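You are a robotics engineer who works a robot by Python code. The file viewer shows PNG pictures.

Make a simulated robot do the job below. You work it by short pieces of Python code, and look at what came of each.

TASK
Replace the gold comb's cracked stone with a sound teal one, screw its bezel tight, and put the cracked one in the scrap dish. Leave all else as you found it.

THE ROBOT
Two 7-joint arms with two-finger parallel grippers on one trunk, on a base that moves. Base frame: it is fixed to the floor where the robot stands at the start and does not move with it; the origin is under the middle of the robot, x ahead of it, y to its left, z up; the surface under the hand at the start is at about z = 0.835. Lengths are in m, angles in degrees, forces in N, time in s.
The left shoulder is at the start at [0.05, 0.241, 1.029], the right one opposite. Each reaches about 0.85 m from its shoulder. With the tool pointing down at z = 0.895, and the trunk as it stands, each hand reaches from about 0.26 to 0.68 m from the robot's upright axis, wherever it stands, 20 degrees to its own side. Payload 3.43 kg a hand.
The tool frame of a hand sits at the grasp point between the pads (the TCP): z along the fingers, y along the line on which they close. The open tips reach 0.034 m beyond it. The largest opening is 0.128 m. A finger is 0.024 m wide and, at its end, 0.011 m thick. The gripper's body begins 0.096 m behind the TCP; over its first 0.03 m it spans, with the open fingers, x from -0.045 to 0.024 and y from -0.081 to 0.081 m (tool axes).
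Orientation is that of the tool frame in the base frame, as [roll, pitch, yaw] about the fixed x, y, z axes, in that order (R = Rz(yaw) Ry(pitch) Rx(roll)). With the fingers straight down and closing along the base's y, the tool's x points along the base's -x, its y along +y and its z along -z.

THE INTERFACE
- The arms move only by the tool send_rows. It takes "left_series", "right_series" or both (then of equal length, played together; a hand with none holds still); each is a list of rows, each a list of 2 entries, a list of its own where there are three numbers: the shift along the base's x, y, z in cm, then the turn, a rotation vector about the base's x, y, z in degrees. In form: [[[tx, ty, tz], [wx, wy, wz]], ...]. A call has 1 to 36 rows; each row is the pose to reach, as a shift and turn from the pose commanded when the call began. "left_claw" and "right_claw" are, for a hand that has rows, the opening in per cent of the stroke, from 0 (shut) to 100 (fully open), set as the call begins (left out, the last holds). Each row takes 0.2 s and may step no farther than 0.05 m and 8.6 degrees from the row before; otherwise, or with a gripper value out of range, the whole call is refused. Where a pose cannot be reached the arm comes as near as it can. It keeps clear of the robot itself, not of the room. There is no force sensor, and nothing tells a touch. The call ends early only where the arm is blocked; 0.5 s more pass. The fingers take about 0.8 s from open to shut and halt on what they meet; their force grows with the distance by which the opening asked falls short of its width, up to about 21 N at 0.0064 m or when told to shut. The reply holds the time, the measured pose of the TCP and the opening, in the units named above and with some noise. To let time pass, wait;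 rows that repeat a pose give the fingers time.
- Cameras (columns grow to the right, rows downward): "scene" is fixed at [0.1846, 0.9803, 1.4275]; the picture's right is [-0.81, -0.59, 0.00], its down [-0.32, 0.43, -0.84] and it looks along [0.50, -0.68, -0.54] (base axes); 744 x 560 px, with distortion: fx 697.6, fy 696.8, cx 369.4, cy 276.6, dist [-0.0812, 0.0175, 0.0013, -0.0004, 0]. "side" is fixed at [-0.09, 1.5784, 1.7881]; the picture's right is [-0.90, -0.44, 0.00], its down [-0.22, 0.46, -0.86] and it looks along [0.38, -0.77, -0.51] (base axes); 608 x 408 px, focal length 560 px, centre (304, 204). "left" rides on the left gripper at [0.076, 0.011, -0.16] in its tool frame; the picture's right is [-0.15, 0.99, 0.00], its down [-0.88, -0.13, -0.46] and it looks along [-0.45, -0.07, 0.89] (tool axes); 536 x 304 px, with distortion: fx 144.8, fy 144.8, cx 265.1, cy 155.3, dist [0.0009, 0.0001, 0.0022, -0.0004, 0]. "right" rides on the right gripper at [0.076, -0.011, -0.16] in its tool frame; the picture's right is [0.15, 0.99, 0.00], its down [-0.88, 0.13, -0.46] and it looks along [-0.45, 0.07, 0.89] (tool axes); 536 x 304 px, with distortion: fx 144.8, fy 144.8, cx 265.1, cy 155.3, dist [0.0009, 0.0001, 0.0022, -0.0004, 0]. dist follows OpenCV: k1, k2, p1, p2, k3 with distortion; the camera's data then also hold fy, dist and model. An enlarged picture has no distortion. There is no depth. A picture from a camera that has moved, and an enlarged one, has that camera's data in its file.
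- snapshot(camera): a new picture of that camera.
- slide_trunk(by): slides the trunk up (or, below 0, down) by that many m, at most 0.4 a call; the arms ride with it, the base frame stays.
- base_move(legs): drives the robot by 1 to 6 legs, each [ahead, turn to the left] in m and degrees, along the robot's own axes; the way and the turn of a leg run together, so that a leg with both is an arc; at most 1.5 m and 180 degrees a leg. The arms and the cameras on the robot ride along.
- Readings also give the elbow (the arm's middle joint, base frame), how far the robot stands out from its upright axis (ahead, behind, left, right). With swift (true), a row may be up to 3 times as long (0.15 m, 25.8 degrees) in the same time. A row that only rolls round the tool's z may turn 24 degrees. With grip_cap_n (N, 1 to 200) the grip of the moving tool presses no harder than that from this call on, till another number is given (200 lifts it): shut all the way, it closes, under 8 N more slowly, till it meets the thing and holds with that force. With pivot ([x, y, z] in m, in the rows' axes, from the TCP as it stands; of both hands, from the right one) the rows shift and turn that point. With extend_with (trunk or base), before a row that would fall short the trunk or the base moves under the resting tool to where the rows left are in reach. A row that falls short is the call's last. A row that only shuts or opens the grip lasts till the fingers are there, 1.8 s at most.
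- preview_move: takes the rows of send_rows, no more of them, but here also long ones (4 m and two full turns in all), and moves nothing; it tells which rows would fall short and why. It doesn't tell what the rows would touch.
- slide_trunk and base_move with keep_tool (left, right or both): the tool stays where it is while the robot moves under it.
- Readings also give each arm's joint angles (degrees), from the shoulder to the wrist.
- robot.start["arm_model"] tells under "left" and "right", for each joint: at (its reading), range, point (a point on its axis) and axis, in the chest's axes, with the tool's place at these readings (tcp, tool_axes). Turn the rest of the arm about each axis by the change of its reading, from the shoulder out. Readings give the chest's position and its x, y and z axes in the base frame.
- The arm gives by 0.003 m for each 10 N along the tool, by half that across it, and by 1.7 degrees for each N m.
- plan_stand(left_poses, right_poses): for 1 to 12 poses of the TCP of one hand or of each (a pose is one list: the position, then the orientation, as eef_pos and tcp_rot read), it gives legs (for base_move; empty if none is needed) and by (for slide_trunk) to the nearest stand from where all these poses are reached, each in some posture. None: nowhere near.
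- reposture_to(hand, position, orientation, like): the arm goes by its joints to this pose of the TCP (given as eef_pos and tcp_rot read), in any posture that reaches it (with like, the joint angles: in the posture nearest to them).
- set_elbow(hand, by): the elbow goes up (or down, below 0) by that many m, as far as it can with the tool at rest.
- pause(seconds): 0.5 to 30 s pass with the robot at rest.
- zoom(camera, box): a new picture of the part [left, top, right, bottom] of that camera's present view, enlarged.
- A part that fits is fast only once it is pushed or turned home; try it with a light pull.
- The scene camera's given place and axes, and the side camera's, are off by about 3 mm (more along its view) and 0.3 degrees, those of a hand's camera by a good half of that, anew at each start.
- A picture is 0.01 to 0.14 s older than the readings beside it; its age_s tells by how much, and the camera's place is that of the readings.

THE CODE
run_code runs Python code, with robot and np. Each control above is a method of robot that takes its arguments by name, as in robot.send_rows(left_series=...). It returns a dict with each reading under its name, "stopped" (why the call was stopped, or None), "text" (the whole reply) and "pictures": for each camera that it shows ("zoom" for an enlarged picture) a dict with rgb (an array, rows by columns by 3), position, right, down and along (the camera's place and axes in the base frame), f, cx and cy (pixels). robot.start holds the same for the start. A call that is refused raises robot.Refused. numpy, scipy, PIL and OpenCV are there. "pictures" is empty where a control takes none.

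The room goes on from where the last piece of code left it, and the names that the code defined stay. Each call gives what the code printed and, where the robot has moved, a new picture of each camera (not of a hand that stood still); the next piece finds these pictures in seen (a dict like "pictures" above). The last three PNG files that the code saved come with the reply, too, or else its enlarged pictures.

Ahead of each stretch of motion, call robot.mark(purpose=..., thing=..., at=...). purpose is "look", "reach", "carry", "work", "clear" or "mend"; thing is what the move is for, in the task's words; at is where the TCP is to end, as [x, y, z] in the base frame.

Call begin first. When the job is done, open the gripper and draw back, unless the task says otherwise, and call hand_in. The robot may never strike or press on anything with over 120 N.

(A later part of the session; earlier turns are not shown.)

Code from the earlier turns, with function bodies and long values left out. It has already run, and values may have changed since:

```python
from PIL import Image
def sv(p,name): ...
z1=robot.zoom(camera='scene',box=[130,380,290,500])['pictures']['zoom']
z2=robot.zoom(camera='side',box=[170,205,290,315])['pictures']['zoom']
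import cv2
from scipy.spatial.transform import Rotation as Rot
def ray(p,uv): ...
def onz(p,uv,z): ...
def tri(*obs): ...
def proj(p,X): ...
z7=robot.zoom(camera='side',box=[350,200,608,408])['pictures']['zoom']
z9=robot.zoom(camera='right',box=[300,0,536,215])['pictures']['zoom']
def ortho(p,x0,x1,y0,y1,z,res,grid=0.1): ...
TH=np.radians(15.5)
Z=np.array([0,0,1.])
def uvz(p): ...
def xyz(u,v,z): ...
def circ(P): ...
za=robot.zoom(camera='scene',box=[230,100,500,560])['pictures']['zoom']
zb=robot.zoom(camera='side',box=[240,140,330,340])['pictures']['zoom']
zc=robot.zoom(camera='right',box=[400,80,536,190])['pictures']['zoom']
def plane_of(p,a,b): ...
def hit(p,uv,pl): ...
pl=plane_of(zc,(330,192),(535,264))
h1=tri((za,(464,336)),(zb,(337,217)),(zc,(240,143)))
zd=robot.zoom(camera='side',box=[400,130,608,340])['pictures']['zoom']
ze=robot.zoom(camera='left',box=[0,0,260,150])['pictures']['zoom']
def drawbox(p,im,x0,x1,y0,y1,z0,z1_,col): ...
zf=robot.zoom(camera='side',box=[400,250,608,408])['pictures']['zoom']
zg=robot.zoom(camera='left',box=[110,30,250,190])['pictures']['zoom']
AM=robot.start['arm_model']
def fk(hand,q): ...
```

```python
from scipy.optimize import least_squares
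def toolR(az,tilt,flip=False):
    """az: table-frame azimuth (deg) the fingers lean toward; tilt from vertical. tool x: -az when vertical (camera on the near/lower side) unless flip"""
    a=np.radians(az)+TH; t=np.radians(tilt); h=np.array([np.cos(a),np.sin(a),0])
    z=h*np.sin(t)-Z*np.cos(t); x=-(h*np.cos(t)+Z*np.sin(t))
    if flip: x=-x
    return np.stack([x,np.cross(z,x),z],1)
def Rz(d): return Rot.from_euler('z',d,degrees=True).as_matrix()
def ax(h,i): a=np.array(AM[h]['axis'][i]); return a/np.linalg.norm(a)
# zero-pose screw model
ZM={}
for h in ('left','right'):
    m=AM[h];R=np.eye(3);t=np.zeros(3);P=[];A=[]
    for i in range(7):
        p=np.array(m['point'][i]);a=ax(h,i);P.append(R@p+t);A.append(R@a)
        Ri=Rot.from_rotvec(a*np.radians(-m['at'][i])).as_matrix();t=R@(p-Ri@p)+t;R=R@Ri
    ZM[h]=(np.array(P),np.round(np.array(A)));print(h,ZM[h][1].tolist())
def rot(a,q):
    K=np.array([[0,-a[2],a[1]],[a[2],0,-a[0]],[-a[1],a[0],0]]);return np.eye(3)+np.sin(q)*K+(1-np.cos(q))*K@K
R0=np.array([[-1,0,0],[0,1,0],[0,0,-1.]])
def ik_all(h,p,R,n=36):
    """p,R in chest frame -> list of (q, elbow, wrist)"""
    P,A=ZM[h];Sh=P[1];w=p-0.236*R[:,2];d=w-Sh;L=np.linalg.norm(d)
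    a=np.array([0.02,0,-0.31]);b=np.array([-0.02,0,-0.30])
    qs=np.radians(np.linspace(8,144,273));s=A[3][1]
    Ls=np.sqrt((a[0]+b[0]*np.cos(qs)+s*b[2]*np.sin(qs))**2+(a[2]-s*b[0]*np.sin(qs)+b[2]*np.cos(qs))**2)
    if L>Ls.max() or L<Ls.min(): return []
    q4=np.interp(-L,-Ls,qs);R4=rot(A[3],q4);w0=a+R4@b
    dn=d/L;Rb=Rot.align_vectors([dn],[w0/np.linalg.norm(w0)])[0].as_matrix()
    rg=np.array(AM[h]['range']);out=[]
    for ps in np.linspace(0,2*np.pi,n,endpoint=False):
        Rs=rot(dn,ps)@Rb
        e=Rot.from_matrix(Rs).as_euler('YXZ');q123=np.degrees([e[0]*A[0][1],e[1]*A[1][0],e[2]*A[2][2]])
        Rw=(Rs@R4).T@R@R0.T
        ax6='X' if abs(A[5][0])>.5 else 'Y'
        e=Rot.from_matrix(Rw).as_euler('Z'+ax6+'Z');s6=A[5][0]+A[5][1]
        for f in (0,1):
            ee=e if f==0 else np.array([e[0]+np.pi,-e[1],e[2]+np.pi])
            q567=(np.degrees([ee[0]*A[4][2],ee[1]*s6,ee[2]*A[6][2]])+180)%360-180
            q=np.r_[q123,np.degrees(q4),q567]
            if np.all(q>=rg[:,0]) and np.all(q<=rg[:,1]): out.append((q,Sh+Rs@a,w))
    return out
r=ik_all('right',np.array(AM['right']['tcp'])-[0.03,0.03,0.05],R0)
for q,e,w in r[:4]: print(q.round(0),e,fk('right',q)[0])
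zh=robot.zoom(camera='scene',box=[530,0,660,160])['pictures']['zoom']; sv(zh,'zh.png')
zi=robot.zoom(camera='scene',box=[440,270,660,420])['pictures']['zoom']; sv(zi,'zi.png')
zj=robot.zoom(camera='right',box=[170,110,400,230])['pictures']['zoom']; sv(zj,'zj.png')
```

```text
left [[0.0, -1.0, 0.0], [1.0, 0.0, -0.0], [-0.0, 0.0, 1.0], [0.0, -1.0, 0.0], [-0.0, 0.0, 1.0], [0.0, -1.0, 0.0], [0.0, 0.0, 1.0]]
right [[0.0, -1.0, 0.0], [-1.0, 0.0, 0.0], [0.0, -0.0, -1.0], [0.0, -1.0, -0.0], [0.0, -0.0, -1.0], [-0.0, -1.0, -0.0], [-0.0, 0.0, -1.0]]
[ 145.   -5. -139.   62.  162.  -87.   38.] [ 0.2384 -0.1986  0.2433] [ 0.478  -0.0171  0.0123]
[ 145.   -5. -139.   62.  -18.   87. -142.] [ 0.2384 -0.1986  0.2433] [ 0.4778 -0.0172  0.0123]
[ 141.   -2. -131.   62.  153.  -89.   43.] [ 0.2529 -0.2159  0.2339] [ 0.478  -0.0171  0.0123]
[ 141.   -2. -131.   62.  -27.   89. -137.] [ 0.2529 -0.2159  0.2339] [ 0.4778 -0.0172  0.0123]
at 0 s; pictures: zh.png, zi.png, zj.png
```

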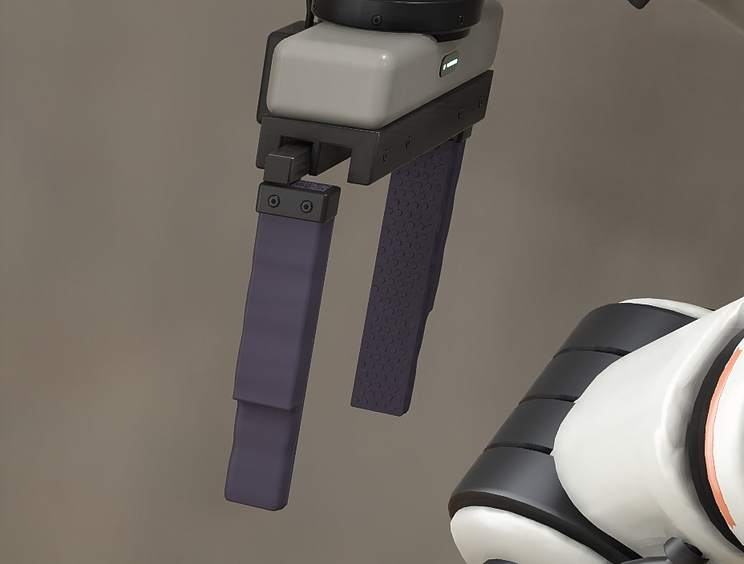

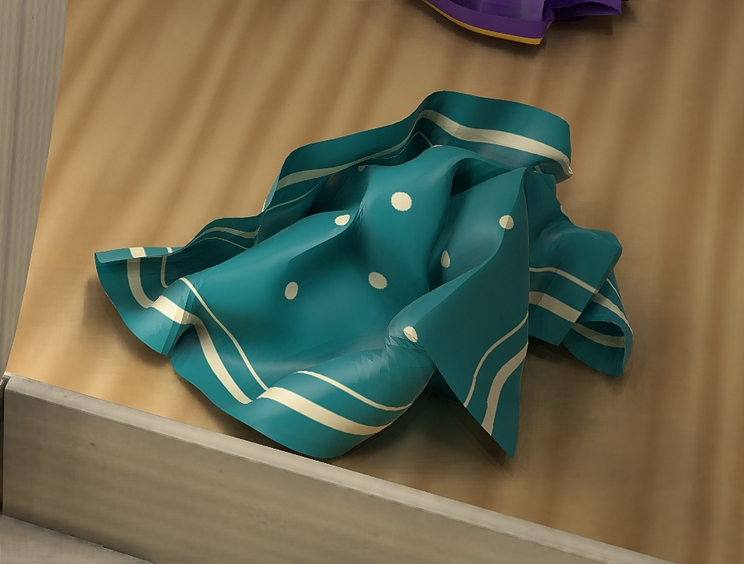

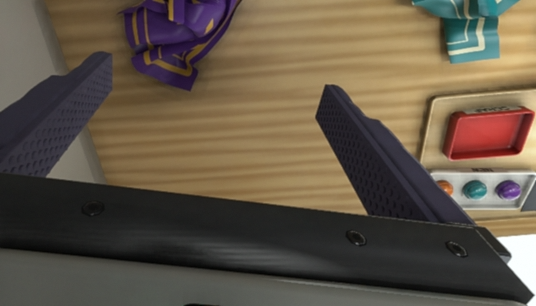

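```python
def seg_lid(a,b):
    # distance of segment (table frame) to lid plate u=.578,v>=.235,z<=1.22
    P=np.linspace(a,b,15);d=np.stack([P[:,0]-(0.578+np.clip(P[:,1]-0.29,0,1)*0.06),np.clip(0.235-P[:,1],0,None),np.clip(P[:,2]-1.22,0,None)],1)
    return np.linalg.norm(d,axis=1).min()
def evalpose(h,stand,tcp_uvz,R,n=36):
    u0,v0,ph,dz=stand;c=xyz(u0,v0,1.0286+dz);Rc=Rz(ph+15.5)
    res=[]
    for q,e,w in ik_all(h,Rc.T@(xyz(*tcp_uvz)-c),Rc.T@R,n):
        E=uvz(c+Rc@e);W=uvz(c+Rc@w)
        res.append((q,E,W,seg_lid(E,W)))
    return res
def tcp_for(pt,R,ahead): return uvz(xyz(*pt)-R[:,2]*ahead)
def summary(stand,Wp,tilt=38,az=70,laz=-25,lt=50):
    print('STAND',stand)
    Rf=toolR(az,tilt)
    Rl=toolR(laz,lt,True);hl=np.array([np.cos(np.radians(laz)),np.sin(np.radians(laz))])
    for nm,h,t,R in [('fetch','right',tcp_for((0.834,0.432,0.855),Rf,0.033),Rf),
                     ('put','right',tcp_for((*Wp,0.85),toolR(az-25,tilt),0.033),toolR(az-25,tilt)),
                     ('vert','right',(*Wp,0.875),toolR(0,0)),('stone','right',(0.786,0.221,0.878),toolR(0,0)),('stoneup','right',(0.786,0.221,0.93),toolR(0,0)),('dish','right',(0.69,0.19,0.885),toolR(0,0)),
                     ('hold','left',tcp_for((*(np.array(Wp)-0.06*hl),0.848),Rl,0.034),Rl)]:
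        r=[x for x in evalpose(h,stand,t,R) if x[0][5]<0 or h=='left']
        if not r: print('  ',nm,'NONE');continue
        print('  ',nm,len(r),'q4 %.0f'%r[0][0][3],'lid %.3f..%.3f'%(min(x[3] for x in r),max(x[3] for x in r)),'elbow v %.2f..%.2f z %.2f..%.2f'%(min(x[1][1] for x in r),max(x[1][1] for x in r),min(x[1][2] for x in r),max(x[1][2] for x in r)),'q2 %.0f..%.0f'%(min(x[0][1] for x in r),max(x[0][1] for x in r)))
for st in [(0.09,0.15,35,0.05),(0.12,0.15,30,0.1),(0.15,0.15,25,0.12),(0.16,0.12,30,0.12),(0.16,0.18,20,0.12)]:
    summary(st,(0.68,0.0))
```

```text
STAND (0.09, 0.15, 35, 0.05)
   fetch 29 q4 39 lid 0.013..0.116 elbow v 0.06..0.20 z 0.99..1.14 q2 -15..24
   put 17 q4 127 lid 0.089..0.352 elbow v -0.31..0.18 z 0.82..1.33 q2 -8..62
   vert 13 q4 103 lid 0.090..0.256 elbow v -0.23..0.22 z 1.02..1.31 q2 -18..82
   stone 23 q4 49 lid 0.028..0.160 elbow v 0.00..0.20 z 1.01..1.18 q2 -14..34
   stoneup 20 q4 46 lid 0.032..0.157 elbow v 0.01..0.20 z 1.05..1.20 q2 -13..33
   dish 8 q4 87 lid 0.040..0.121 elbow v -0.09..0.20 z 1.01..1.24 q2 -21..51
   hold NONE
STAND (0.12, 0.15, 30, 0.1)
   fetch 29 q4 41 lid 0.016..0.124 elbow v 0.05..0.20 z 1.01..1.16 q2 -22..18
   put 20 q4 129 lid 0.089..0.352 elbow v -0.32..0.18 z 0.84..1.35 q2 -17..62
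   vert 11 q4 106 lid 0.106..0.256 elbow v -0.25..0.18 z 1.00..1.32 q2 -22..77
   stone 26 q4 53 lid 0.029..0.169 elbow v -0.01..0.20 z 1.01..1.21 q2 -23..29
   stoneup 22 q4 53 lid 0.029..0.168 elbow v -0.01..0.20 z 1.06..1.24 q2 -23..29
   dish 8 q4 89 lid 0.121..0.121 elbow v -0.09..-0.05 z 1.03..1.25 q2 33..45
   hold 8 q4 81 lid 0.172..0.180 elbow v 0.38..0.40 z 0.96..1.05 q2 -23..-22
STAND (0.15, 0.15, 25, 0.12)
   fetch 20 q4 41 lid 0.035..0.130 elbow v 0.04..0.17 z 1.02..1.17 q2 -23..11
   put 16 q4 131 lid 0.090..0.352 elbow v -0.34..0.16 z 0.85..1.35 q2 -21..71
   vert 9 q4 109 lid 0.130..0.256 elbow v -0.26..0.15 z 1.00..1.32 q2 -21..71
   stone 20 q4 55 lid 0.058..0.175 elbow v -0.02..0.16 z 1.01..1.23 q2 -21..23
   stoneup 12 q4 56 lid 0.055..0.175 elbow v -0.02..0.16 z 1.06..1.25 q2 -22..24
   dish 9 q4 90 lid 0.121..0.121 elbow v -0.10..-0.04 z 1.03..1.28 q2 23..38
   hold 15 q4 90 lid 0.154..0.186 elbow v 0.32..0.41 z 0.90..1.13 q2 -22..-16
STAND (0.16, 0.12, 30, 0.12)
   fetch 19 q4 48 lid 0.038..0.147 elbow v 0.02..0.16 z 1.00..1.18 q2 -23..17
   put 18 q4 137 lid 0.083..0.352 elbow v -0.36..0.16 z 0.84..1.35 q2 -21..66
   vert 8 q4 115 lid 0.130..0.256 elbow v -0.27..0.15 z 1.00..1.32 q2 -21..75
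   stone 15 q4 62 lid 0.060..0.186 elbow v -0.04..0.16 z 1.01..1.24 q2 -21..29
   stoneup 11 q4 62 lid 0.065..0.186 elbow v -0.04..0.15 z 1.07..1.27 q2 -20..29
   dish 9 q4 94 lid 0.121..0.121 elbow v -0.10..-0.04 z 1.02..1.29 q2 25..41
   hold 17 q4 93 lid 0.158..0.186 elbow v 0.30..0.40 z 0.89..1.16 q2 -23..-14
STAND (0.16, 0.18, 20, 0.12)
   fetch 18 q4 43 lid 0.042..0.128 elbow v 0.05..0.16 z 1.01..1.18 q2 -21..9
   put 16 q4 129 lid 0.086..0.352 elbow v -0.33..0.16 z 0.85..1.35 q2 -22..73
   vert 9 q4 107 lid 0.125..0.256 elbow v -0.25..0.15 z 1.00..1.32 q2 -22..68
   stone 19 q4 56 lid 0.059..0.172 elbow v -0.01..0.16 z 1.01..1.23 q2 -21..21
   stoneup 12 q4 56 lid 0.148..0.172 elbow v -0.01..0.03 z 1.06..1.26 q2 9..21
   dish 9 q4 91 lid 0.120..0.121 elbow v -0.09..-0.04 z 1.02..1.28 q2 22..36
   hold 14 q4 90 lid 0.142..0.185 elbow v 0.33..0.41 z 0.89..1.13 q2 -23..-16
at 0 s; pictures: none, as the robot has not moved
```

```python
def show(h,stand,t,R,sel=lambda q:True,n=24):
    for q,E,W,d in evalpose(h,stand,t,R,n):
        if sel(q): print('   ',q.round(0),'E',E.round(2),'lid %.3f'%d)
st=(0.171,0.081,30,0.12);Wp=(0.73,0.015)
neg=lambda q:q[5]<0
Rf=toolR(62,40)
print('fetch');show('right',st,tcp_for((0.834,0.432,0.8555),Rf,0.034),Rf,neg)
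print('put');Rp=toolR(42,40);show('right',st,tcp_for((*Wp,0.851),Rp,0.034),Rp,neg)
print('vert');show('right',st,(*Wp,0.875),toolR(0,0),neg)
print('pre');show('right',st,(0.79,0.21,0.99),Rf,neg)
for laz,lt in((-22,50),(-28,45)):
    Rl=toolR(laz,lt,True);hl=np.array([np.cos(np.radians(laz)),np.sin(np.radians(laz))])
    print('hold',laz,lt);show('left',st,tcp_for((*(np.array(Wp)-0.055*hl),0.848),Rl,0.034),Rl,lambda q:q[5]>0,36)
```

```text
fetch
    [ 57. -14.   1.  49.   7. -69. -24.] E [0.52 0.09 1.  ] lid 0.077
    [ 57. -20.  15.  49.  -4. -69. -31.] E [0.51 0.11 1.01] lid 0.061
    [ 100.    2. -142.   49.  140.  -23.   -6.] E [0.6  0.05 1.19] lid 0.122
    [  96.    7. -128.   49.  118.  -28.    4.] E [0.61 0.03 1.17] lid 0.130
    [  90.   10. -113.   49.  101.  -33.    8.] E [0.62 0.02 1.14] lid 0.135
    [ 85.  11. -98.  49.  87. -40.   8.] E [0.62 0.01 1.12] lid 0.137
    [ 78.  11. -83.  49.  74. -46.   7.] E [0.62 0.01 1.09] lid 0.136
    [ 72.  10. -68.  49.  63. -52.   4.] E [0.61 0.01 1.06] lid 0.133
    [ 67.   7. -54.  49.  51. -57.  -0.] E [0.6  0.02 1.04] lid 0.126
    [ 63.   3. -40.  49.  40. -61.  -5.] E [0.58 0.04 1.02] lid 0.118
    [ 59.  -2. -26.  49.  29. -65. -11.] E [0.56 0.05 1.01] lid 0.106
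    [ 57.  -8. -13.  49.  18. -68. -17.] E [0.54 0.07 1.  ] lid 0.092
put
    [   1.   12.   25.  133.   33. -100.  -17.] E [ 0.39 -0.16  0.85] lid 0.337
    [   7.    0.   31.  133.   24. -107.  -30.] E [ 0.39 -0.09  0.84] lid 0.334
    [  15.  -11.   38.  133.   14. -112.  -44.] E [ 0.39 -0.02  0.86] lid 0.302
    [  25.  -21.   47.  133.    3. -114.  -59.] E [0.4  0.05 0.89] lid 0.254
    [ 111.  -22.  131.  133.  -47.  -77. -134.] E [0.53 0.12 1.24] lid 0.125
    [ 121.  -12.  141.  133.  -49.  -67. -144.] E [0.54 0.08 1.29] lid 0.176
    [-29.  77.  14. 133.  50. -51.  35.] E [ 0.47 -0.37  1.08] lid 0.337
    [-20.  64.  12. 133.  50. -62.  24.] E [ 0.45 -0.36  1.02] lid 0.337
    [-14.  51.  14. 133.  48. -73.  14.] E [ 0.43 -0.33  0.96] lid 0.337
    [-10.  38.  17. 133.  45. -83.   4.] E [ 0.41 -0.28  0.91] lid 0.337
    [ -5.  25.  20. 133.  40. -92.  -6.] E [ 0.4  -0.22  0.87] lid 0.337
vert
    [ 126.  -16.  147.  102. -126.  -46.  -23.] E [0.52 0.09 1.31] lid 0.171
    [ 113.   59. -128.  102.   99.  -71.   68.] E [ 0.61 -0.24  1.21] lid 0.267
    [ 92.  63. -99. 102.  89. -83.  69.] E [ 0.61 -0.26  1.15] lid 0.267
    [ 67.  62. -67. 102.  80. -94.  68.] E [ 0.6  -0.26  1.09] lid 0.267
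    [  49.   55.  -42.  102.   70. -106.   65.] E [ 0.59 -0.24  1.04] lid 0.267
pre
    [  44.    5.    2.  100.   26. -108.  -21.] E [ 0.55 -0.01  0.94] lid 0.206
    [  45.   -6.   12.  100.   12. -112.  -32.] E [0.52 0.04 0.95] lid 0.182
    [  49.  -17.   23.  100.   -2. -113.  -45.] E [0.5  0.09 0.97] lid 0.151
    [ 127.   44. -137.  100.  103.  -29.   16.] E [ 0.61 -0.18  1.28] lid 0.212
    [ 113.   51. -117.  100.   91.  -40.   19.] E [ 0.62 -0.2   1.22] lid 0.212
    [ 96.  54. -93. 100.  82. -52.  18.] E [ 0.63 -0.21  1.17] lid 0.212
    [ 77.  52. -69. 100.  74. -63.  15.] E [ 0.63 -0.2   1.11] lid 0.212
    [ 62.  46. -48. 100.  66. -74.  11.] E [ 0.62 -0.18  1.06] lid 0.212
    [ 53.  37. -31. 100.  58. -84.   5.] E [ 0.61 -0.15  1.01] lid 0.212
    [ 47.  27. -18. 100.  48. -94.  -2.] E [ 0.59 -0.11  0.97] lid 0.212
    [  45.   16.   -8.  100.   38. -102.  -10.] E [ 0.57 -0.06  0.95] lid 0.212
hold -22 50
    [  49.  -11.  -79.   90. -164.   66.   41.] E [0.33 0.36 0.95] lid 0.142
    [  56.  -10.  -84.   90. -160.   64.   48.] E [0.35 0.38 0.98] lid 0.137
    [  63.  -10.  -90.   90. -156.   61.   56.] E [0.36 0.39 1.01] lid 0.134
    [  70.  -10.  -96.   90. -153.   58.   63.] E [0.38 0.39 1.04] lid 0.130
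    [  77.  -11. -102.   90. -150.   55.   71.] E [0.39 0.39 1.08] lid 0.127
    [  84.  -13. -108.   90. -148.   51.   79.] E [0.39 0.39 1.11] lid 0.126
    [  90.  -16. -114.   90. -146.   47.   87.] E [0.4  0.37 1.14] lid 0.125
    [  97.  -19. -119.   90. -145.   43.   95.] E [0.4  0.36 1.17] lid 0.127
    [ 103.  -22. -124.   90. -145.   39.  104.] E [0.4  0.34 1.2 ] lid 0.129
hold -28 45
    [  40.  -16.  -64.   87. -161.   72.   17.] E [0.31 0.32 0.93] lid 0.121
    [  46.  -13.  -70.   87. -156.   69.   24.] E [0.33 0.35 0.95] lid 0.117
    [  53.  -11.  -76.   87. -152.   66.   31.] E [0.34 0.37 0.97] lid 0.114
    [  59.  -10.  -82.   87. -147.   63.   38.] E [0.36 0.38 1.  ] lid 0.111
    [  66.   -9.  -88.   87. -143.   59.   44.] E [0.37 0.39 1.03] lid 0.107
    [  73.   -9.  -95.   87. -140.   54.   51.] E [0.38 0.4  1.06] lid 0.105
    [  80.  -10. -101.   87. -137.   50.   57.] E [0.39 0.4  1.09] lid 0.103
    [  87.  -12. -107.   87. -134.   45.   64.] E [0.39 0.39 1.12] lid 0.103
    [  93.  -14. -113.   87. -132.   40.   71.] E [0.4  0.38 1.16] lid 0.103
    [  99.  -17. -119.   87. -131.   35.   79.] E [0.4  0.37 1.19] lid 0.105
    [ 106.  -21. -124.   87. -131.   29.   88.] E [0.4  0.35 1.21] lid 0.108
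at 0 s; pictures: none, as the robot has not moved
```

```python
from scipy.optimize import differential_evolution
def d2(a): a=np.radians(a);return np.array([np.cos(a),np.sin(a),0])
def elbow(Sh,W,side):
    d=W-Sh;L=np.linalg.norm(d);l1,l2=0.3106,0.3007
    Lc=min(L,0.61);a=(l1*l1-l2*l2+Lc*Lc)/(2*Lc);b=np.sqrt(max(l1*l1-a*a,0));n=np.cross(Z,d);n/=np.linalg.norm(n)
    return Sh+d/L*a+side*b*n,L
def wr(pt,az,t): t=np.radians(t);return np.array(pt)-0.27*np.sin(t)*d2(az)+0.27*np.cos(t)*Z
def margins(x):
    u0,v0,ph,dz,Wu,Wv,t,af,ap,la,lt=x
    c=np.array([u0,v0,1.0286+dz]);SR=c+0.05*d2(ph)-0.241*d2(ph+90);SL=c+0.05*d2(ph)+0.241*d2(ph+90)
    m={}
    w=wr((0.834,0.432,0.855),af,t);E,L=elbow(SR,w,-1);m['fetchL']=0.605-L;m['fetchlid']=seg_lid(E,w)-0.07
    w=wr((Wu,Wv,0.851),ap,t);E,L=elbow(SR,w,-1);m['putwall']=E[1]+0.30
    E,L=elbow(SR,np.array([Wu,Wv,1.11]),-1);m['vertwall']=E[1]+0.30;m['vertL']=0.605-L
    E,L=elbow(SR,np.array([0.786,0.221,1.115]),-1);m['stoneL']=0.607-L+0.01
    td=177+ap-af;pp=np.array([Wu,Wv,0.848])+0.062*d2(td+12)
    w=wr(pp,la,lt);E,L=elbow(SL,w,1);m['q2']=(np.degrees(np.arcsin((E-SL)@d2(ph+90)/0.3106))+23)*0.005;m['llid']=seg_lid(E,w)-0.065
    b=pp+(w-pp)*0.55+0.085*d2(la+90);m['lbody']=seg_lid(b,b)-0.02
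    m['lclear']=np.linalg.norm((pp+(w-pp)*0.55-[Wu,Wv,0])[:2])-0.14
    m['tray']=0.133-max(Wv+(0.08*d2(td)+0.04*d2(td-90))[1],Wv+(0.035*d2(td)+0.045*d2(td-90))[1])
    return m
for umax in (0.17,0.20):
    r=differential_evolution(lambda x:-min(margins(x).values())+0.0003*x[6],[(0.1,umax),(0.05,0.3),(-5,40),(0.14,0.17),(0.68,0.85),(-0.08,0.08),(20,45),(35,85),(-10,70),(-45,10),(45,58)],seed=1,maxiter=120,popsize=10,tol=1e-4,polish=False)
    print(r.x.round(3),{k:round(v,3) for k,v in margins(r.x).items()})
```

```text
[  0.169   0.181  20.509   0.146   0.714   0.003  36.528  53.418  -9.662
 -30.473  55.488] {'fetchL': np.float64(0.047), 'fetchlid': np.float64(0.04), 'putwall': np.float64(0.039), 'vertwall': np.float64(0.067), 'vertL': np.float64(0.186), 'stoneL': np.float64(0.068), 'q2': np.float64(0.04), 'llid': np.float64(0.04), 'lbody': np.float64(0.039), 'lclear': np.float64(0.041), 'tray': np.float64(0.041)}
[  0.196   0.188  24.628   0.153   0.708   0.006  22.717  41.858  -9.283
 -38.206  57.573] {'fetchL': np.float64(0.042), 'fetchlid': np.float64(0.04), 'putwall': np.float64(0.037), 'vertwall': np.float64(0.056), 'vertL': np.float64(0.232), 'stoneL': np.float64(0.112), 'q2': np.float64(0.038), 'llid': np.float64(0.037), 'lbody': np.float64(0.037), 'lclear': np.float64(0.047), 'tray': np.float64(0.039)}
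at 0 s; pictures: none, as the robot has not moved
```

```python
def brief(r):
    print('t',r['time_s'],'stopped',r['stopped'])
    for h in ('left','right'):
        print(' ',h,'tcp',uvz(r[h+'_eef_pos']),r[h+'_tcp_rot'],'gap',r[h+'_finger_gap'],'E',uvz(r[h+'_elbow']).round(3),r[h+'_joint angles'])
    b=r['robot x, y, heading'];print('  base',uvz([b[0],b[1],0])[:2],b[2]-15.5,'chest',r['chest position'],'out',r['stands out'])
robot.mark(purpose='reach',thing='gold comb',at=[0.5085,0.0134,1.242])
r=robot.slide_trunk(by=0.15);brief(r);print(r['text'])
zd=robot.zoom(camera='side',box=[380,130,608,400])['pictures']['zoom']
ze=robot.zoom(camera='left',box=[0,0,260,150])['pictures']['zoom']
for p,n in ((zd,'zd.png'),(ze,'ze.png')):
    im=p['rgb'].copy()
    drawbox(p,im,-0.08,0.135,-0.13,0.13,0.93,1.02,(255,0,0))
    drawbox(p,im,-0.22,0.0,-0.15,0.15,0.81,0.87,(255,255,0))
    Image.fromarray(im).save(n)
```

```text
t 2.4 stopped None
  left tcp [0.2688 0.4516 1.2147] [-180.0, -0.1, 180.0] gap 0.1279 E [0.388 0.204 1.323] [116.2, 8.1, 48.9, 108.3, 50.7, 112.2, 45.9]
  right tcp [ 0.4926 -0.1219  1.2406] [180.0, -0.1, 180.0] gap 0.1278 E [ 0.249 -0.234  1.342] [123.1, -11.9, -90.4, 26.6, 112.5, -115.1, 43.5]
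  base [0.0014 0.0008] -15.2 chest [-0.0006, -0.0003, 1.1778] out [0.556, 0.28, 0.588, 0.301]
time_s: 2.4
left_eef_pos: [0.1383, 0.507, 1.2147]
left_tcp_rot: [-180.0, -0.1, 180.0]
left_finger_gap: 0.1279
left_joint angles: [116.2, 8.1, 48.9, 108.3, 50.7, 112.2, 45.9]
left_elbow: [0.3191, 0.3001, 1.3231]
right_eef_pos: [0.5073, 0.0142, 1.2406]
right_tcp_rot: [180.0, -0.1, 180.0]
right_finger_gap: 0.1278
right_joint angles: [123.1, -11.9, -90.4, 26.6, 112.5, -115.1, 43.5]
right_elbow: [0.3022, -0.1587, 1.3416]
trunk travel left (down, up): [-0.35, 0.051]
robot x, y, heading: [0.0011, 0.0011, 0.3]
stands out: [0.556, 0.28, 0.588, 0.301]
chest position: [-0.0006, -0.0003, 1.1778]
chest axes: [[1.0, 0.0, -0.0001], [0.0, 1.0, -0.0002], [0.0001, 0.0002, 1.0]]
at 2 s; pictures: scene, right, left, side, zd.png, ze.png
```

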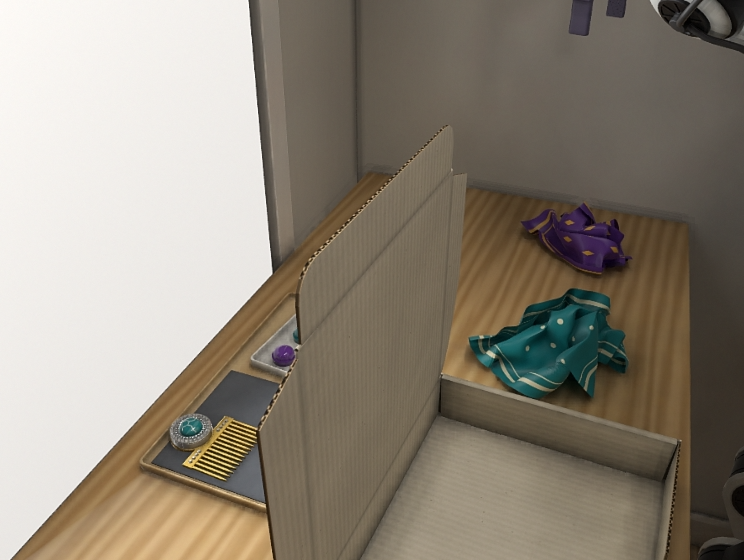

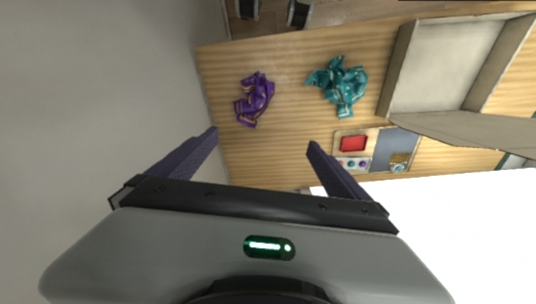

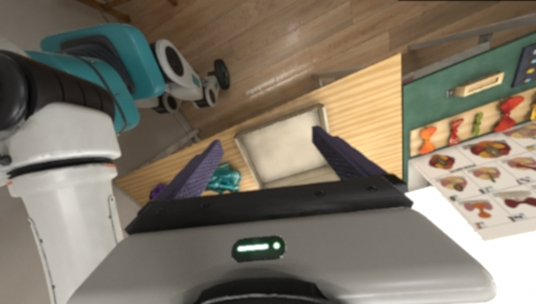

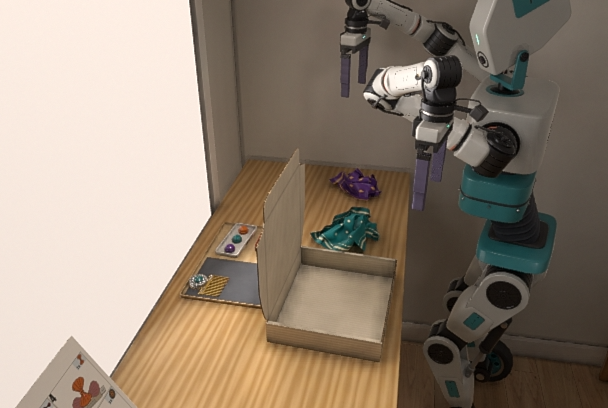

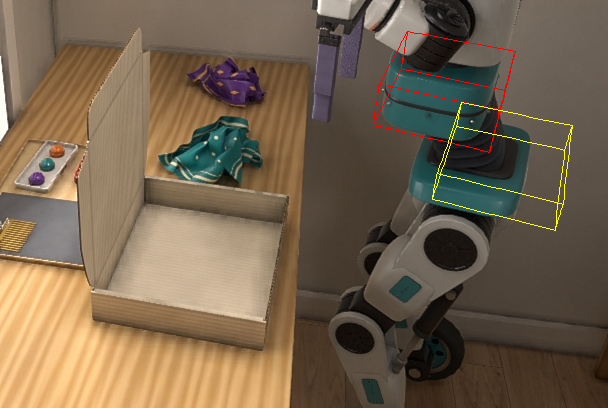

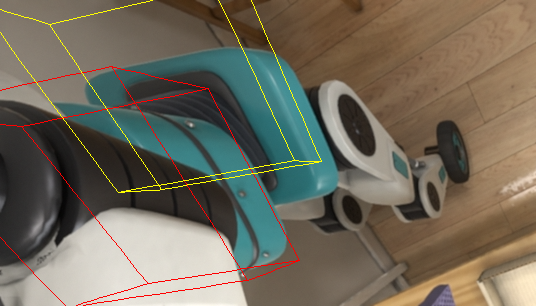

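```python
print('hip',tri((zd,(450,248)),(ze,(355,125))))
print('knee',tri((zd,(355,338)),(ze,(434,200))))
zd=robot.zoom(camera='side',box=[450,150,590,300])['pictures']['zoom']
ze=robot.zoom(camera='left',box=[20,10,200,140])['pictures']['zoom']
def rrect(x0,x1,w,z,r=0.04):
    P=[]
    for cx,cy,a0 in ((x1-r,w-r,0),(x0+r,w-r,90),(x0+r,-w+r,180),(x1-r,-w+r,270)):
        for a in np.radians(np.linspace(a0,a0+90,6)): P.append([cx+r*np.cos(a),cy+r*np.sin(a),z])
    return np.array(P)
for p,n in ((zd,'zd.png'),(ze,'ze.png')):
    im=p['rgb'].copy()
    for P,c in ((rrect(-0.14,0.075,0.14,0.82),(255,255,0)),(rrect(-0.14,0.075,0.14,0.78),(255,128,0)),(rrect(-0.07,0.135,0.13,0.94),(255,0,0))):
        cv2.polylines(im,[proj(p,P).astype(np.int32)],True,c,1)
    Image.fromarray(im).save(n)
zk=robot.zoom(camera='right',box=[320,110,430,185])['pictures']['zoom']; sv(zk,'zk.png')
```

```text
hip (array([-0.0531,  0.1943,  0.7413]), [0.0004, 0.0004])
knee (array([0.0984, 0.1873, 0.4314]), [0.0049, 0.0049])
at 2 s; pictures: zd.png, ze.png, zk.png
```

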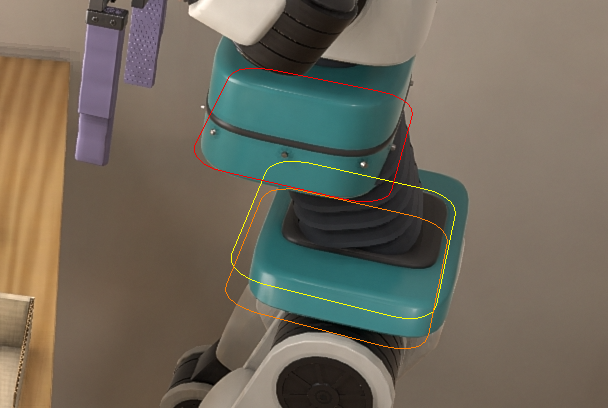

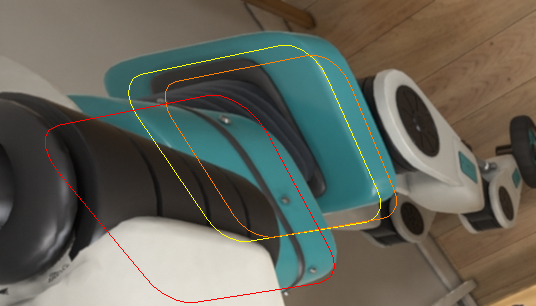

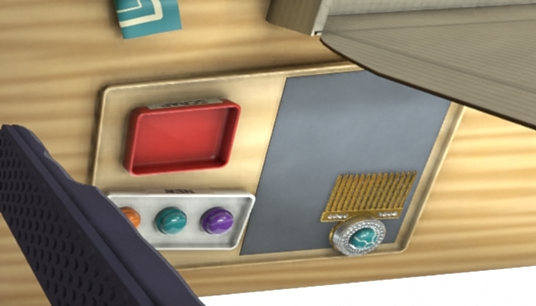

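```python
Image.fromarray(ortho(seen['left'],-0.9,0.7,-0.6,1.4,0.0,0.0025,0.2)).save('o1.png')
Image.fromarray(ortho(seen['side'],-0.9,0.7,-0.6,1.4,0.0,0.0025,0.2)).save('o2.png')
a=xyz(0.579,0.29,0.9);b=xyz(0.598,0.5986,0.9);n=np.cross(b-a,Z);lp=(a,n/np.linalg.norm(n))
for t in [(472,32),(400,105),(303,197),(496,91)]: print(uvz(hit(za,t,lp)))
P=np.array([uvz(onz(zk,t,0.854)) for t in [(330,238),(358,215),(387,232),(355,256)]]);print(P)
print('stone',uvz(onz(zk,(172,220),0.851)))
```

```text
[0.5816 0.333  1.2149]
[0.5897 0.4634 1.2138]
[0.597  0.5827 1.2162]
[0.577  0.2581 1.1389]
[[0.8252 0.3942 0.854 ]
 [0.7988 0.4161 0.854 ]
 [0.8248 0.4534 0.854 ]
 [0.853  0.4279 0.854 ]]
stone [0.7828 0.2219 0.851 ]
at 2 s; pictures: o1.png, o2.png
```

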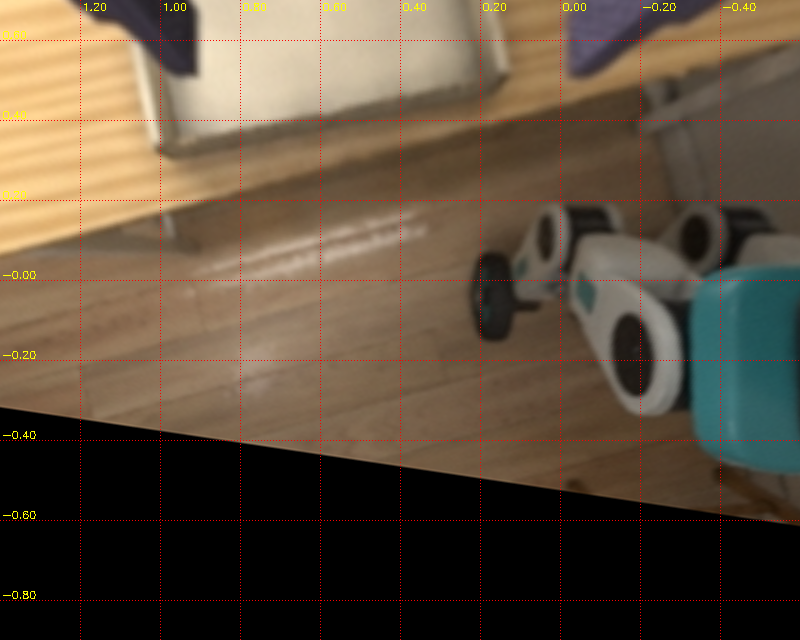

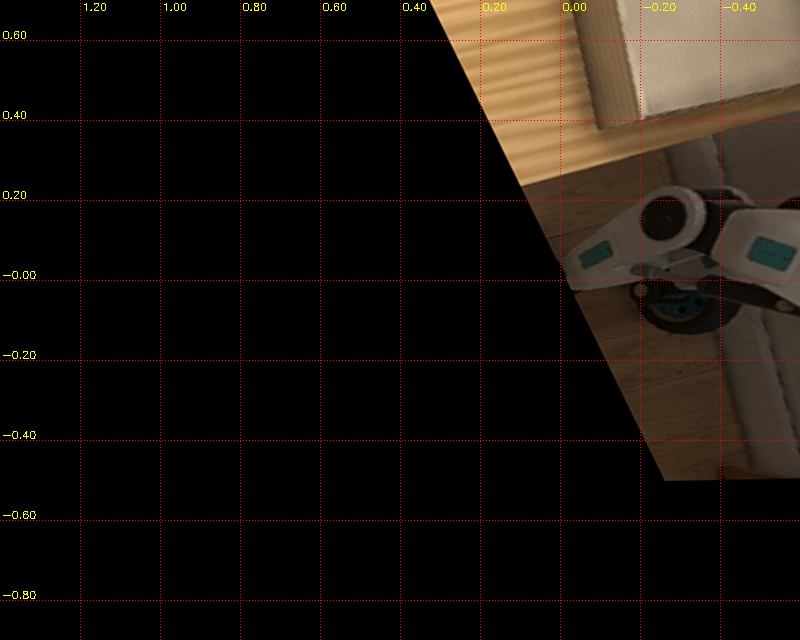

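```python
from scipy.interpolate import PchipInterpolator
CMD={};LAST=[r]
def pose_of(r,h): return np.array(r[h+'_eef_pos'],float),Rot.from_euler('xyz',r[h+'_tcp_rot'],degrees=True).as_matrix()
def sync(r,hands=('left','right')):
    for h in hands: CMD[h]=pose_of(r,h)
sync(r)
def path(h,wps,speed=0.035,aspeed=7.0,n=None,ease=True,start=None):
    """wps: list of (uvz, R). smooth spline, eased; returns list of (xyz,R)"""
    p0,Rs0=start or CMD[h]
    P=[p0]+[xyz(*w[0]) for w in wps];Rs=[Rs0]+[w[1] for w in wps]
    rv=[Rot.from_matrix(R@Rs0.T).as_rotvec(degrees=True) for R in Rs]
    c=[0]
    for i in range(1,len(P)):
        sp=wps[i-1][2] if len(wps[i-1])>2 else speed
        c.append(c[-1]+max(np.linalg.norm(P[i]-P[i-1])/sp,np.degrees(Rot.from_matrix(Rs[i]@Rs[i-1].T).magnitude())/aspeed,1e-3))
    c=np.array(c);f=PchipInterpolator(c,np.c_[np.array(P),np.array(rv)])
    n=n or int(np.ceil(c[-1]+(2 if ease else 0)))
    while True:
        w=np.ones(n)
        if ease and n>=4: w[0]=w[-1]=0.35;w[1]=w[-2]=0.75
        s=np.cumsum(w)/w.sum()*c[-1];Y=f(s)
        out=[(y[:3],Rot.from_rotvec(y[3:],degrees=True).as_matrix()@Rs0) for y in Y]
        a=[(p0,Rs0)]+out
        if all(np.linalg.norm(a[i+1][0]-a[i][0])<0.049 and np.degrees(Rot.from_matrix(a[i+1][1]@a[i][1].T).magnitude())<8.4 for i in range(n)): return out
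        n+=1
def rows_of(h,ps):
    p0,Rs0=CMD[h]
    return [[((p-p0)*100).tolist(),Rot.from_matrix(R@Rs0.T).as_rotvec(degrees=True).tolist()] for p,R in ps]
def send(right=None,left=None,rc=None,lc=None,preview=False,**kw):
    a={}
    if right is not None and left is not None:
        n=max(len(right),len(left));right=right+[right[-1]]*(n-len(right));left=left+[left[-1]]*(n-len(left))
    if right is not None: a['right_series']=rows_of('right',right)
    if left is not None: a['left_series']=rows_of('left',left)
    if preview:
        t=robot.preview_move(**a)['text'];print('PREVIEW',len(right or left),t);return t
    if rc is not None: a['right_claw']=rc
    if lc is not None: a['left_claw']=lc
    r=robot.send_rows(**a,**kw)
    if right is not None: CMD['right']=right[-1]
    if left is not None: CMD['left']=left[-1]
    LAST[0]=r;brief(r)
    for h,s in (('right',right),('left',left)):
        if s is not None:
            p,R=pose_of(r,h);print('  err',h,(uvz(p-CMD[h][0])*1000).round(1),'mm',uvz(Rot.from_matrix(R@CMD[h][1].T).as_rotvec(degrees=True)).round(2),'deg')
    if r['stopped']: print(r['text'])
    return r
ps=path('right',[((0.611,-0.075,1.304),toolR(16,36))])
t=send(right=ps,preview=True)
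```

```text
PREVIEW 9 every row is in reach
at 2 s; pictures: scene, side
```

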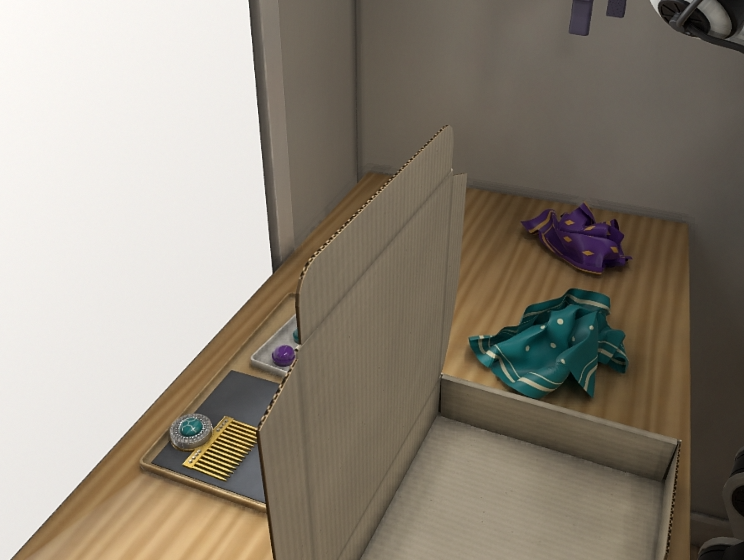

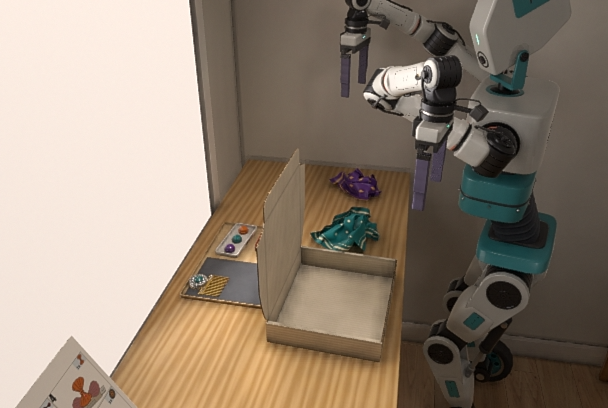

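```python
robot.mark(purpose='reach',thing='gold comb',at=xyz(0.611,-0.075,1.304).tolist())
r=send(right=ps,rc=56)
```

```text
t 4.7 stopped None
  left tcp [0.2685 0.4518 1.2152] [-180.0, -0.1, 180.0] gap 0.1279 E [0.386 0.206 1.324] [116.3, 8.1, 48.9, 108.2, 50.7, 112.2, 45.9]
  right tcp [ 0.6112 -0.0751  1.3041] [-179.9, 35.9, -148.3] gap 0.0712 E [ 0.243 -0.229  1.351] [124.4, -12.0, -85.3, 27.6, 101.3, -82.9, 12.7]
  base [0.0014 0.0008] -15.2 chest [-0.0008, -0.0001, 1.1778] out [0.659, 0.28, 0.588, 0.301]
  err right [ 0.2 -0.1  0.1] mm [-0.11  0.07  0.14] deg
at 5 s; pictures: scene, right, side
```

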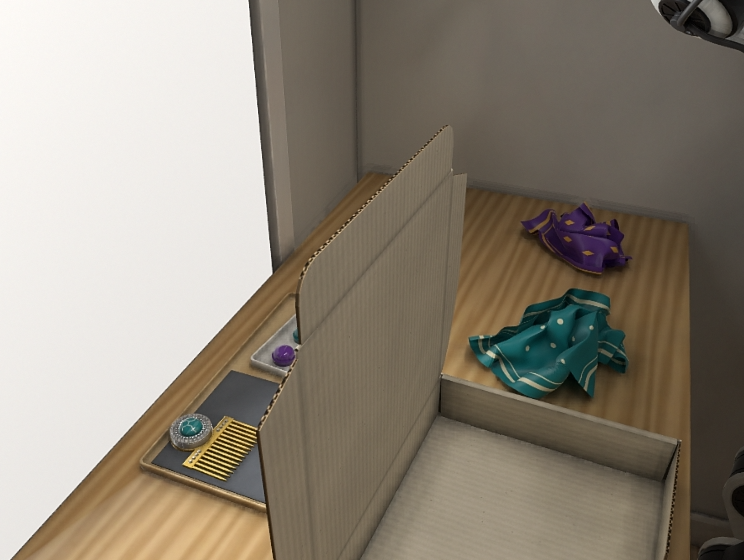

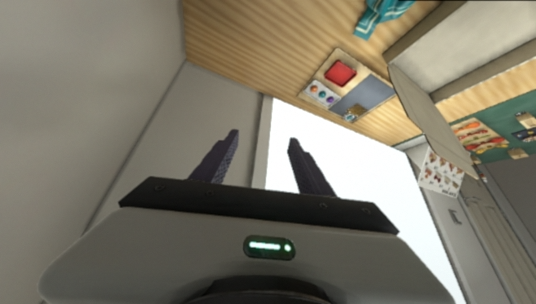

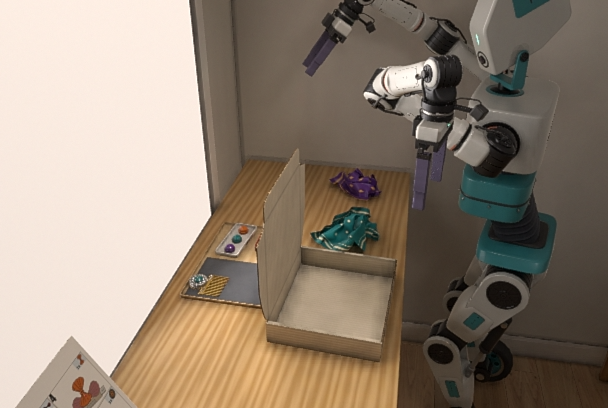

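```python
def simlegs(legs,u=0.0014,v=0.0008,h=-15.2):
    for d,a in legs:
        ch=d*np.sinc(np.radians(a)/2/np.pi);u+=ch*np.cos(np.radians(h+a/2));v+=ch*np.sin(np.radians(h+a/2));h+=a
    return u,v,h
legs=[[0,50.2],[0.102,37],[0.146,-51]];print(simlegs(legs))
robot.mark(purpose='reach',thing='gold comb',at=xyz(0.70,0.48,1.304).tolist())
r=robot.base_move(legs=legs);brief(r);print(r['text']);sync(r)
```

```text
(np.float64(0.1582378600728869), np.float64(0.183819000327962), 21.0)
t 14.7 stopped stopped in leg 3: the robot was blocked (the scanner: something stands in the base's way); the commanded pose is now the measured one
  left tcp [-0.1938  0.5768  1.2147] [179.9, 0.0, -116.0] gap 0.1279 E [0.08  0.574 1.323] [116.3, 8.1, 48.8, 108.2, 50.7, 112.3, 45.8]
  right tcp [0.4306 0.6556 1.3031] [-179.9, 36.1, -84.4] gap 0.0712 E [0.41  0.255 1.35 ] [124.3, -11.9, -85.1, 27.7, 101.0, -82.9, 12.9]
  base [0.0852 0.1355] 48.599999999999994 chest [0.0537, 0.158, 1.1791] out [0.659, 0.28, 0.587, 0.301]
time_s: 14.7
left_eef_pos: [-0.3409, 0.504, 1.2147]
left_tcp_rot: [179.9, 0.0, -116.0]
left_finger_gap: 0.1279
left_joint angles: [116.3, 8.1, 48.8, 108.2, 50.7, 112.3, 45.8]
left_elbow: [-0.0764, 0.5744, 1.323]
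right_eef_pos: [0.2397, 0.7468, 1.3031]
right_tcp_rot: [-179.9, 36.1, -84.4]
right_finger_gap: 0.0712
right_joint angles: [124.3, -11.9, -85.1, 27.7, 101.0, -82.9, 12.9]
right_elbow: [0.3271, 0.3556, 1.3503]
trunk travel left (down, up): [-0.35, 0.051]
robot x, y, heading: [0.0459, 0.1533, 64.1]
stands out: [0.659, 0.28, 0.587, 0.301]
chest position: [0.0537, 0.158, 1.1791]
chest axes: [[0.4387, 0.8987, 0.0], [-0.8987, 0.4387, 0.0], [0.0, 0.0, 1.0]]
stopped in leg 3: the robot was blocked (the scanner: something stands in the base's way); the commanded pose is now the measured one
at 15 s; pictures: scene, right, left, side
```

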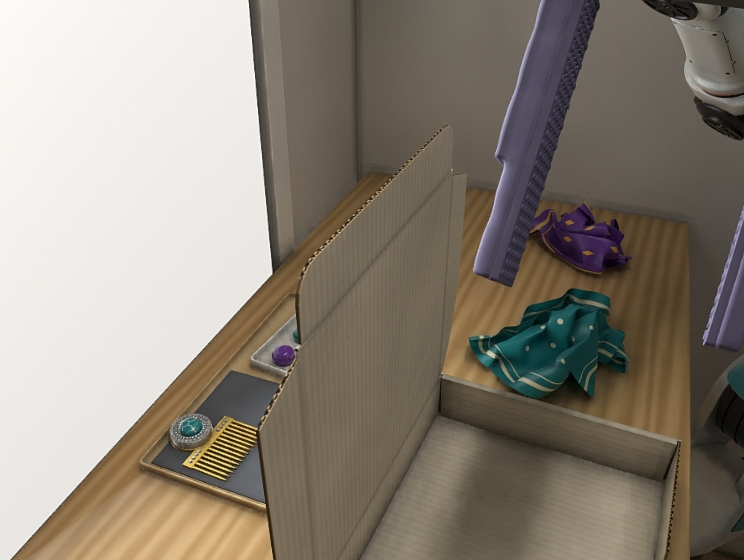

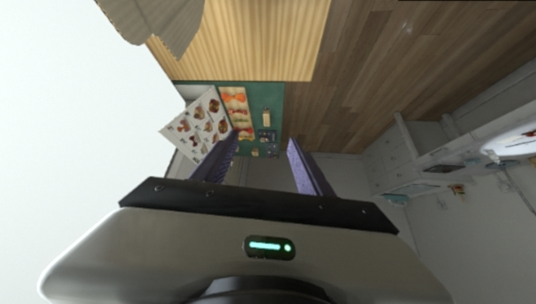

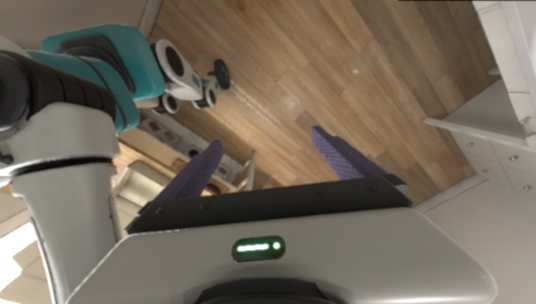

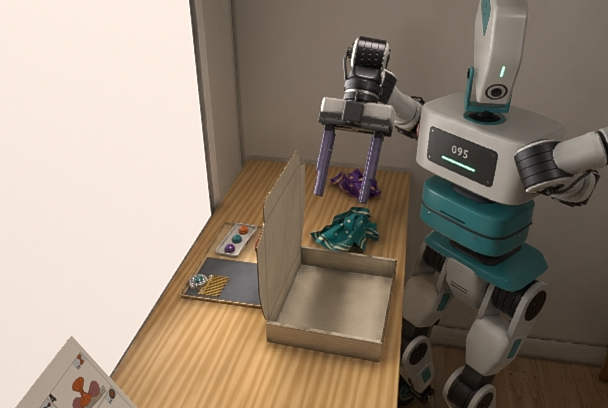

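```python
zl=robot.zoom(camera='left',box=[90,70,290,220])['pictures']['zoom']; sv(zl,'zl.png')
zm=robot.zoom(camera='side',box=[360,220,560,408])['pictures']['zoom']; sv(zm,'zm.png')
zn=robot.zoom(camera='scene',box=[600,330,744,560])['pictures']['zoom']; sv(zn,'zn.png')
```

```text
at 15 s; pictures: zl.png, zm.png, zn.png
```

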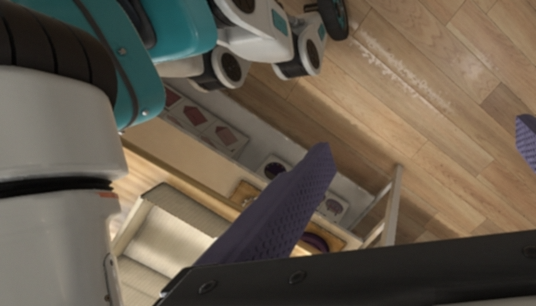

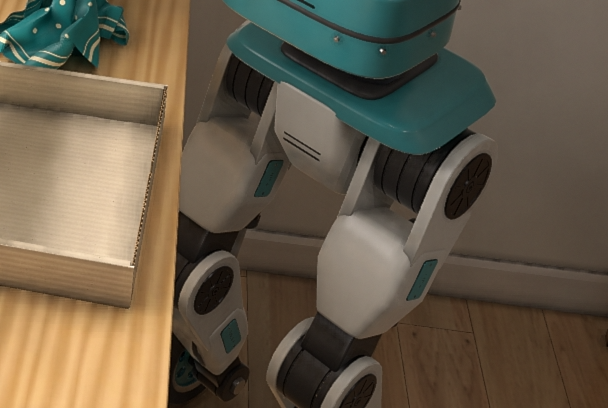

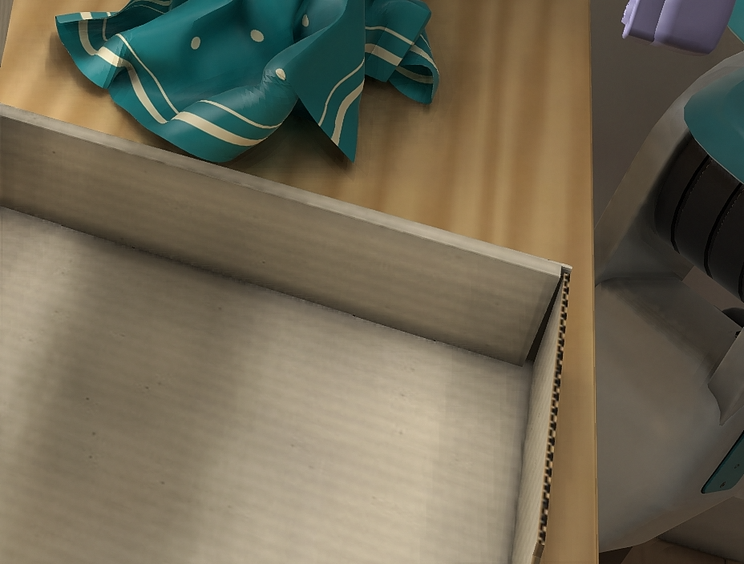

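```python
print('cam',uvz(zl['position']))
for nm,t in dict(grey_edge=(300,148),grey_edge2=(374,197),grey_edge3=(215,95),apron_low=(205,148),apron_low2=(170,122),top_edge=(165,165),top_edge2=(135,145),legfoot=(400,165),legtop=(388,245),bar=(385,188)).items():
    print(nm,[uvz(onz(zl,t,z))[:2].round(3) for z in (0,0.1,0.2,0.3,0.6,0.7,0.75,0.8,0.835)])
zl2=robot.zoom(camera='left',box=[130,100,230,190])['pictures']['zoom']; sv(zl2,'zl.png')
zl3=robot.zoom(camera='left',box=[190,140,280,200])['pictures']['zoom']; sv(zl3,'zm.png')
print('R knee',uvz(tri((zm,(210,290)),(zl,(232,68)))[0]))
```

```text
cam [-0.2525  0.5278  1.3749]
grey_edge [array([0.559, 0.423]), array([0.5  , 0.431]), array([0.441, 0.438]), array([0.382, 0.446]), array([0.205, 0.469]), array([0.146, 0.476]), array([0.116, 0.48 ]), array([0.087, 0.484]), array([0.066, 0.487])]
grey_edge2 [array([0.553, 0.875]), array([0.495, 0.85 ]), array([0.436, 0.825]), array([0.378, 0.799]), array([0.202, 0.724]), array([0.143, 0.698]), array([0.114, 0.686]), array([0.084, 0.673]), array([0.064, 0.664])]
grey_edge3 [array([ 0.578, -0.007]), array([0.518, 0.032]), array([0.457, 0.071]), array([0.397, 0.11 ]), array([0.216, 0.226]), array([0.155, 0.265]), array([0.125, 0.285]), array([0.095, 0.304]), array([0.074, 0.318])]
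apron_low [array([0.864, 0.059]), array([0.783, 0.093]), array([0.702, 0.127]), array([0.62 , 0.162]), array([0.377, 0.264]), array([0.296, 0.298]), array([0.255, 0.315]), array([0.214, 0.332]), array([0.186, 0.344])]
apron_low2 [array([ 0.841, -0.121]), array([ 0.761, -0.074]), array([ 0.682, -0.027]), array([0.602, 0.021]), array([0.364, 0.162]), array([0.284, 0.209]), array([0.244, 0.233]), array([0.205, 0.256]), array([0.177, 0.273])]
top_edge [array([ 1.088, -0.062]), array([ 0.991, -0.019]), array([0.893, 0.024]), array([0.796, 0.067]), array([0.503, 0.196]), array([0.406, 0.238]), array([0.357, 0.26 ]), array([0.308, 0.281]), array([0.274, 0.296])]
top_edge2 [array([ 1.072, -0.213]), array([ 0.976, -0.16 ]), array([ 0.879, -0.106]), array([ 0.783, -0.052]), array([0.494, 0.11 ]), array([0.398, 0.164]), array([0.35 , 0.191]), array([0.301, 0.218]), array([0.268, 0.237])]
legfoot [array([0.311, 0.865]), array([0.27, 0.84]), array([0.229, 0.816]), array([0.188, 0.791]), array([0.065, 0.718]), array([0.024, 0.693]), array([0.004, 0.681]), array([-0.017,  0.669]), array([-0.031,  0.66 ])]
legtop [array([0.772, 1.136]), array([0.697, 1.092]), array([0.623, 1.048]), array([0.548, 1.003]), array([0.325, 0.871]), array([0.25 , 0.826]), array([0.213, 0.804]), array([0.176, 0.782]), array([0.15 , 0.767])]
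bar [array([0.47 , 0.887]), array([0.417, 0.861]), array([0.365, 0.835]), array([0.312, 0.809]), array([0.155, 0.73 ]), array([0.102, 0.704]), array([0.076, 0.691]), array([0.049, 0.678]), array([0.031, 0.669])]
R knee [0.2141 0.1614 0.4206]
at 15 s; pictures: zl.png, zm.png
```

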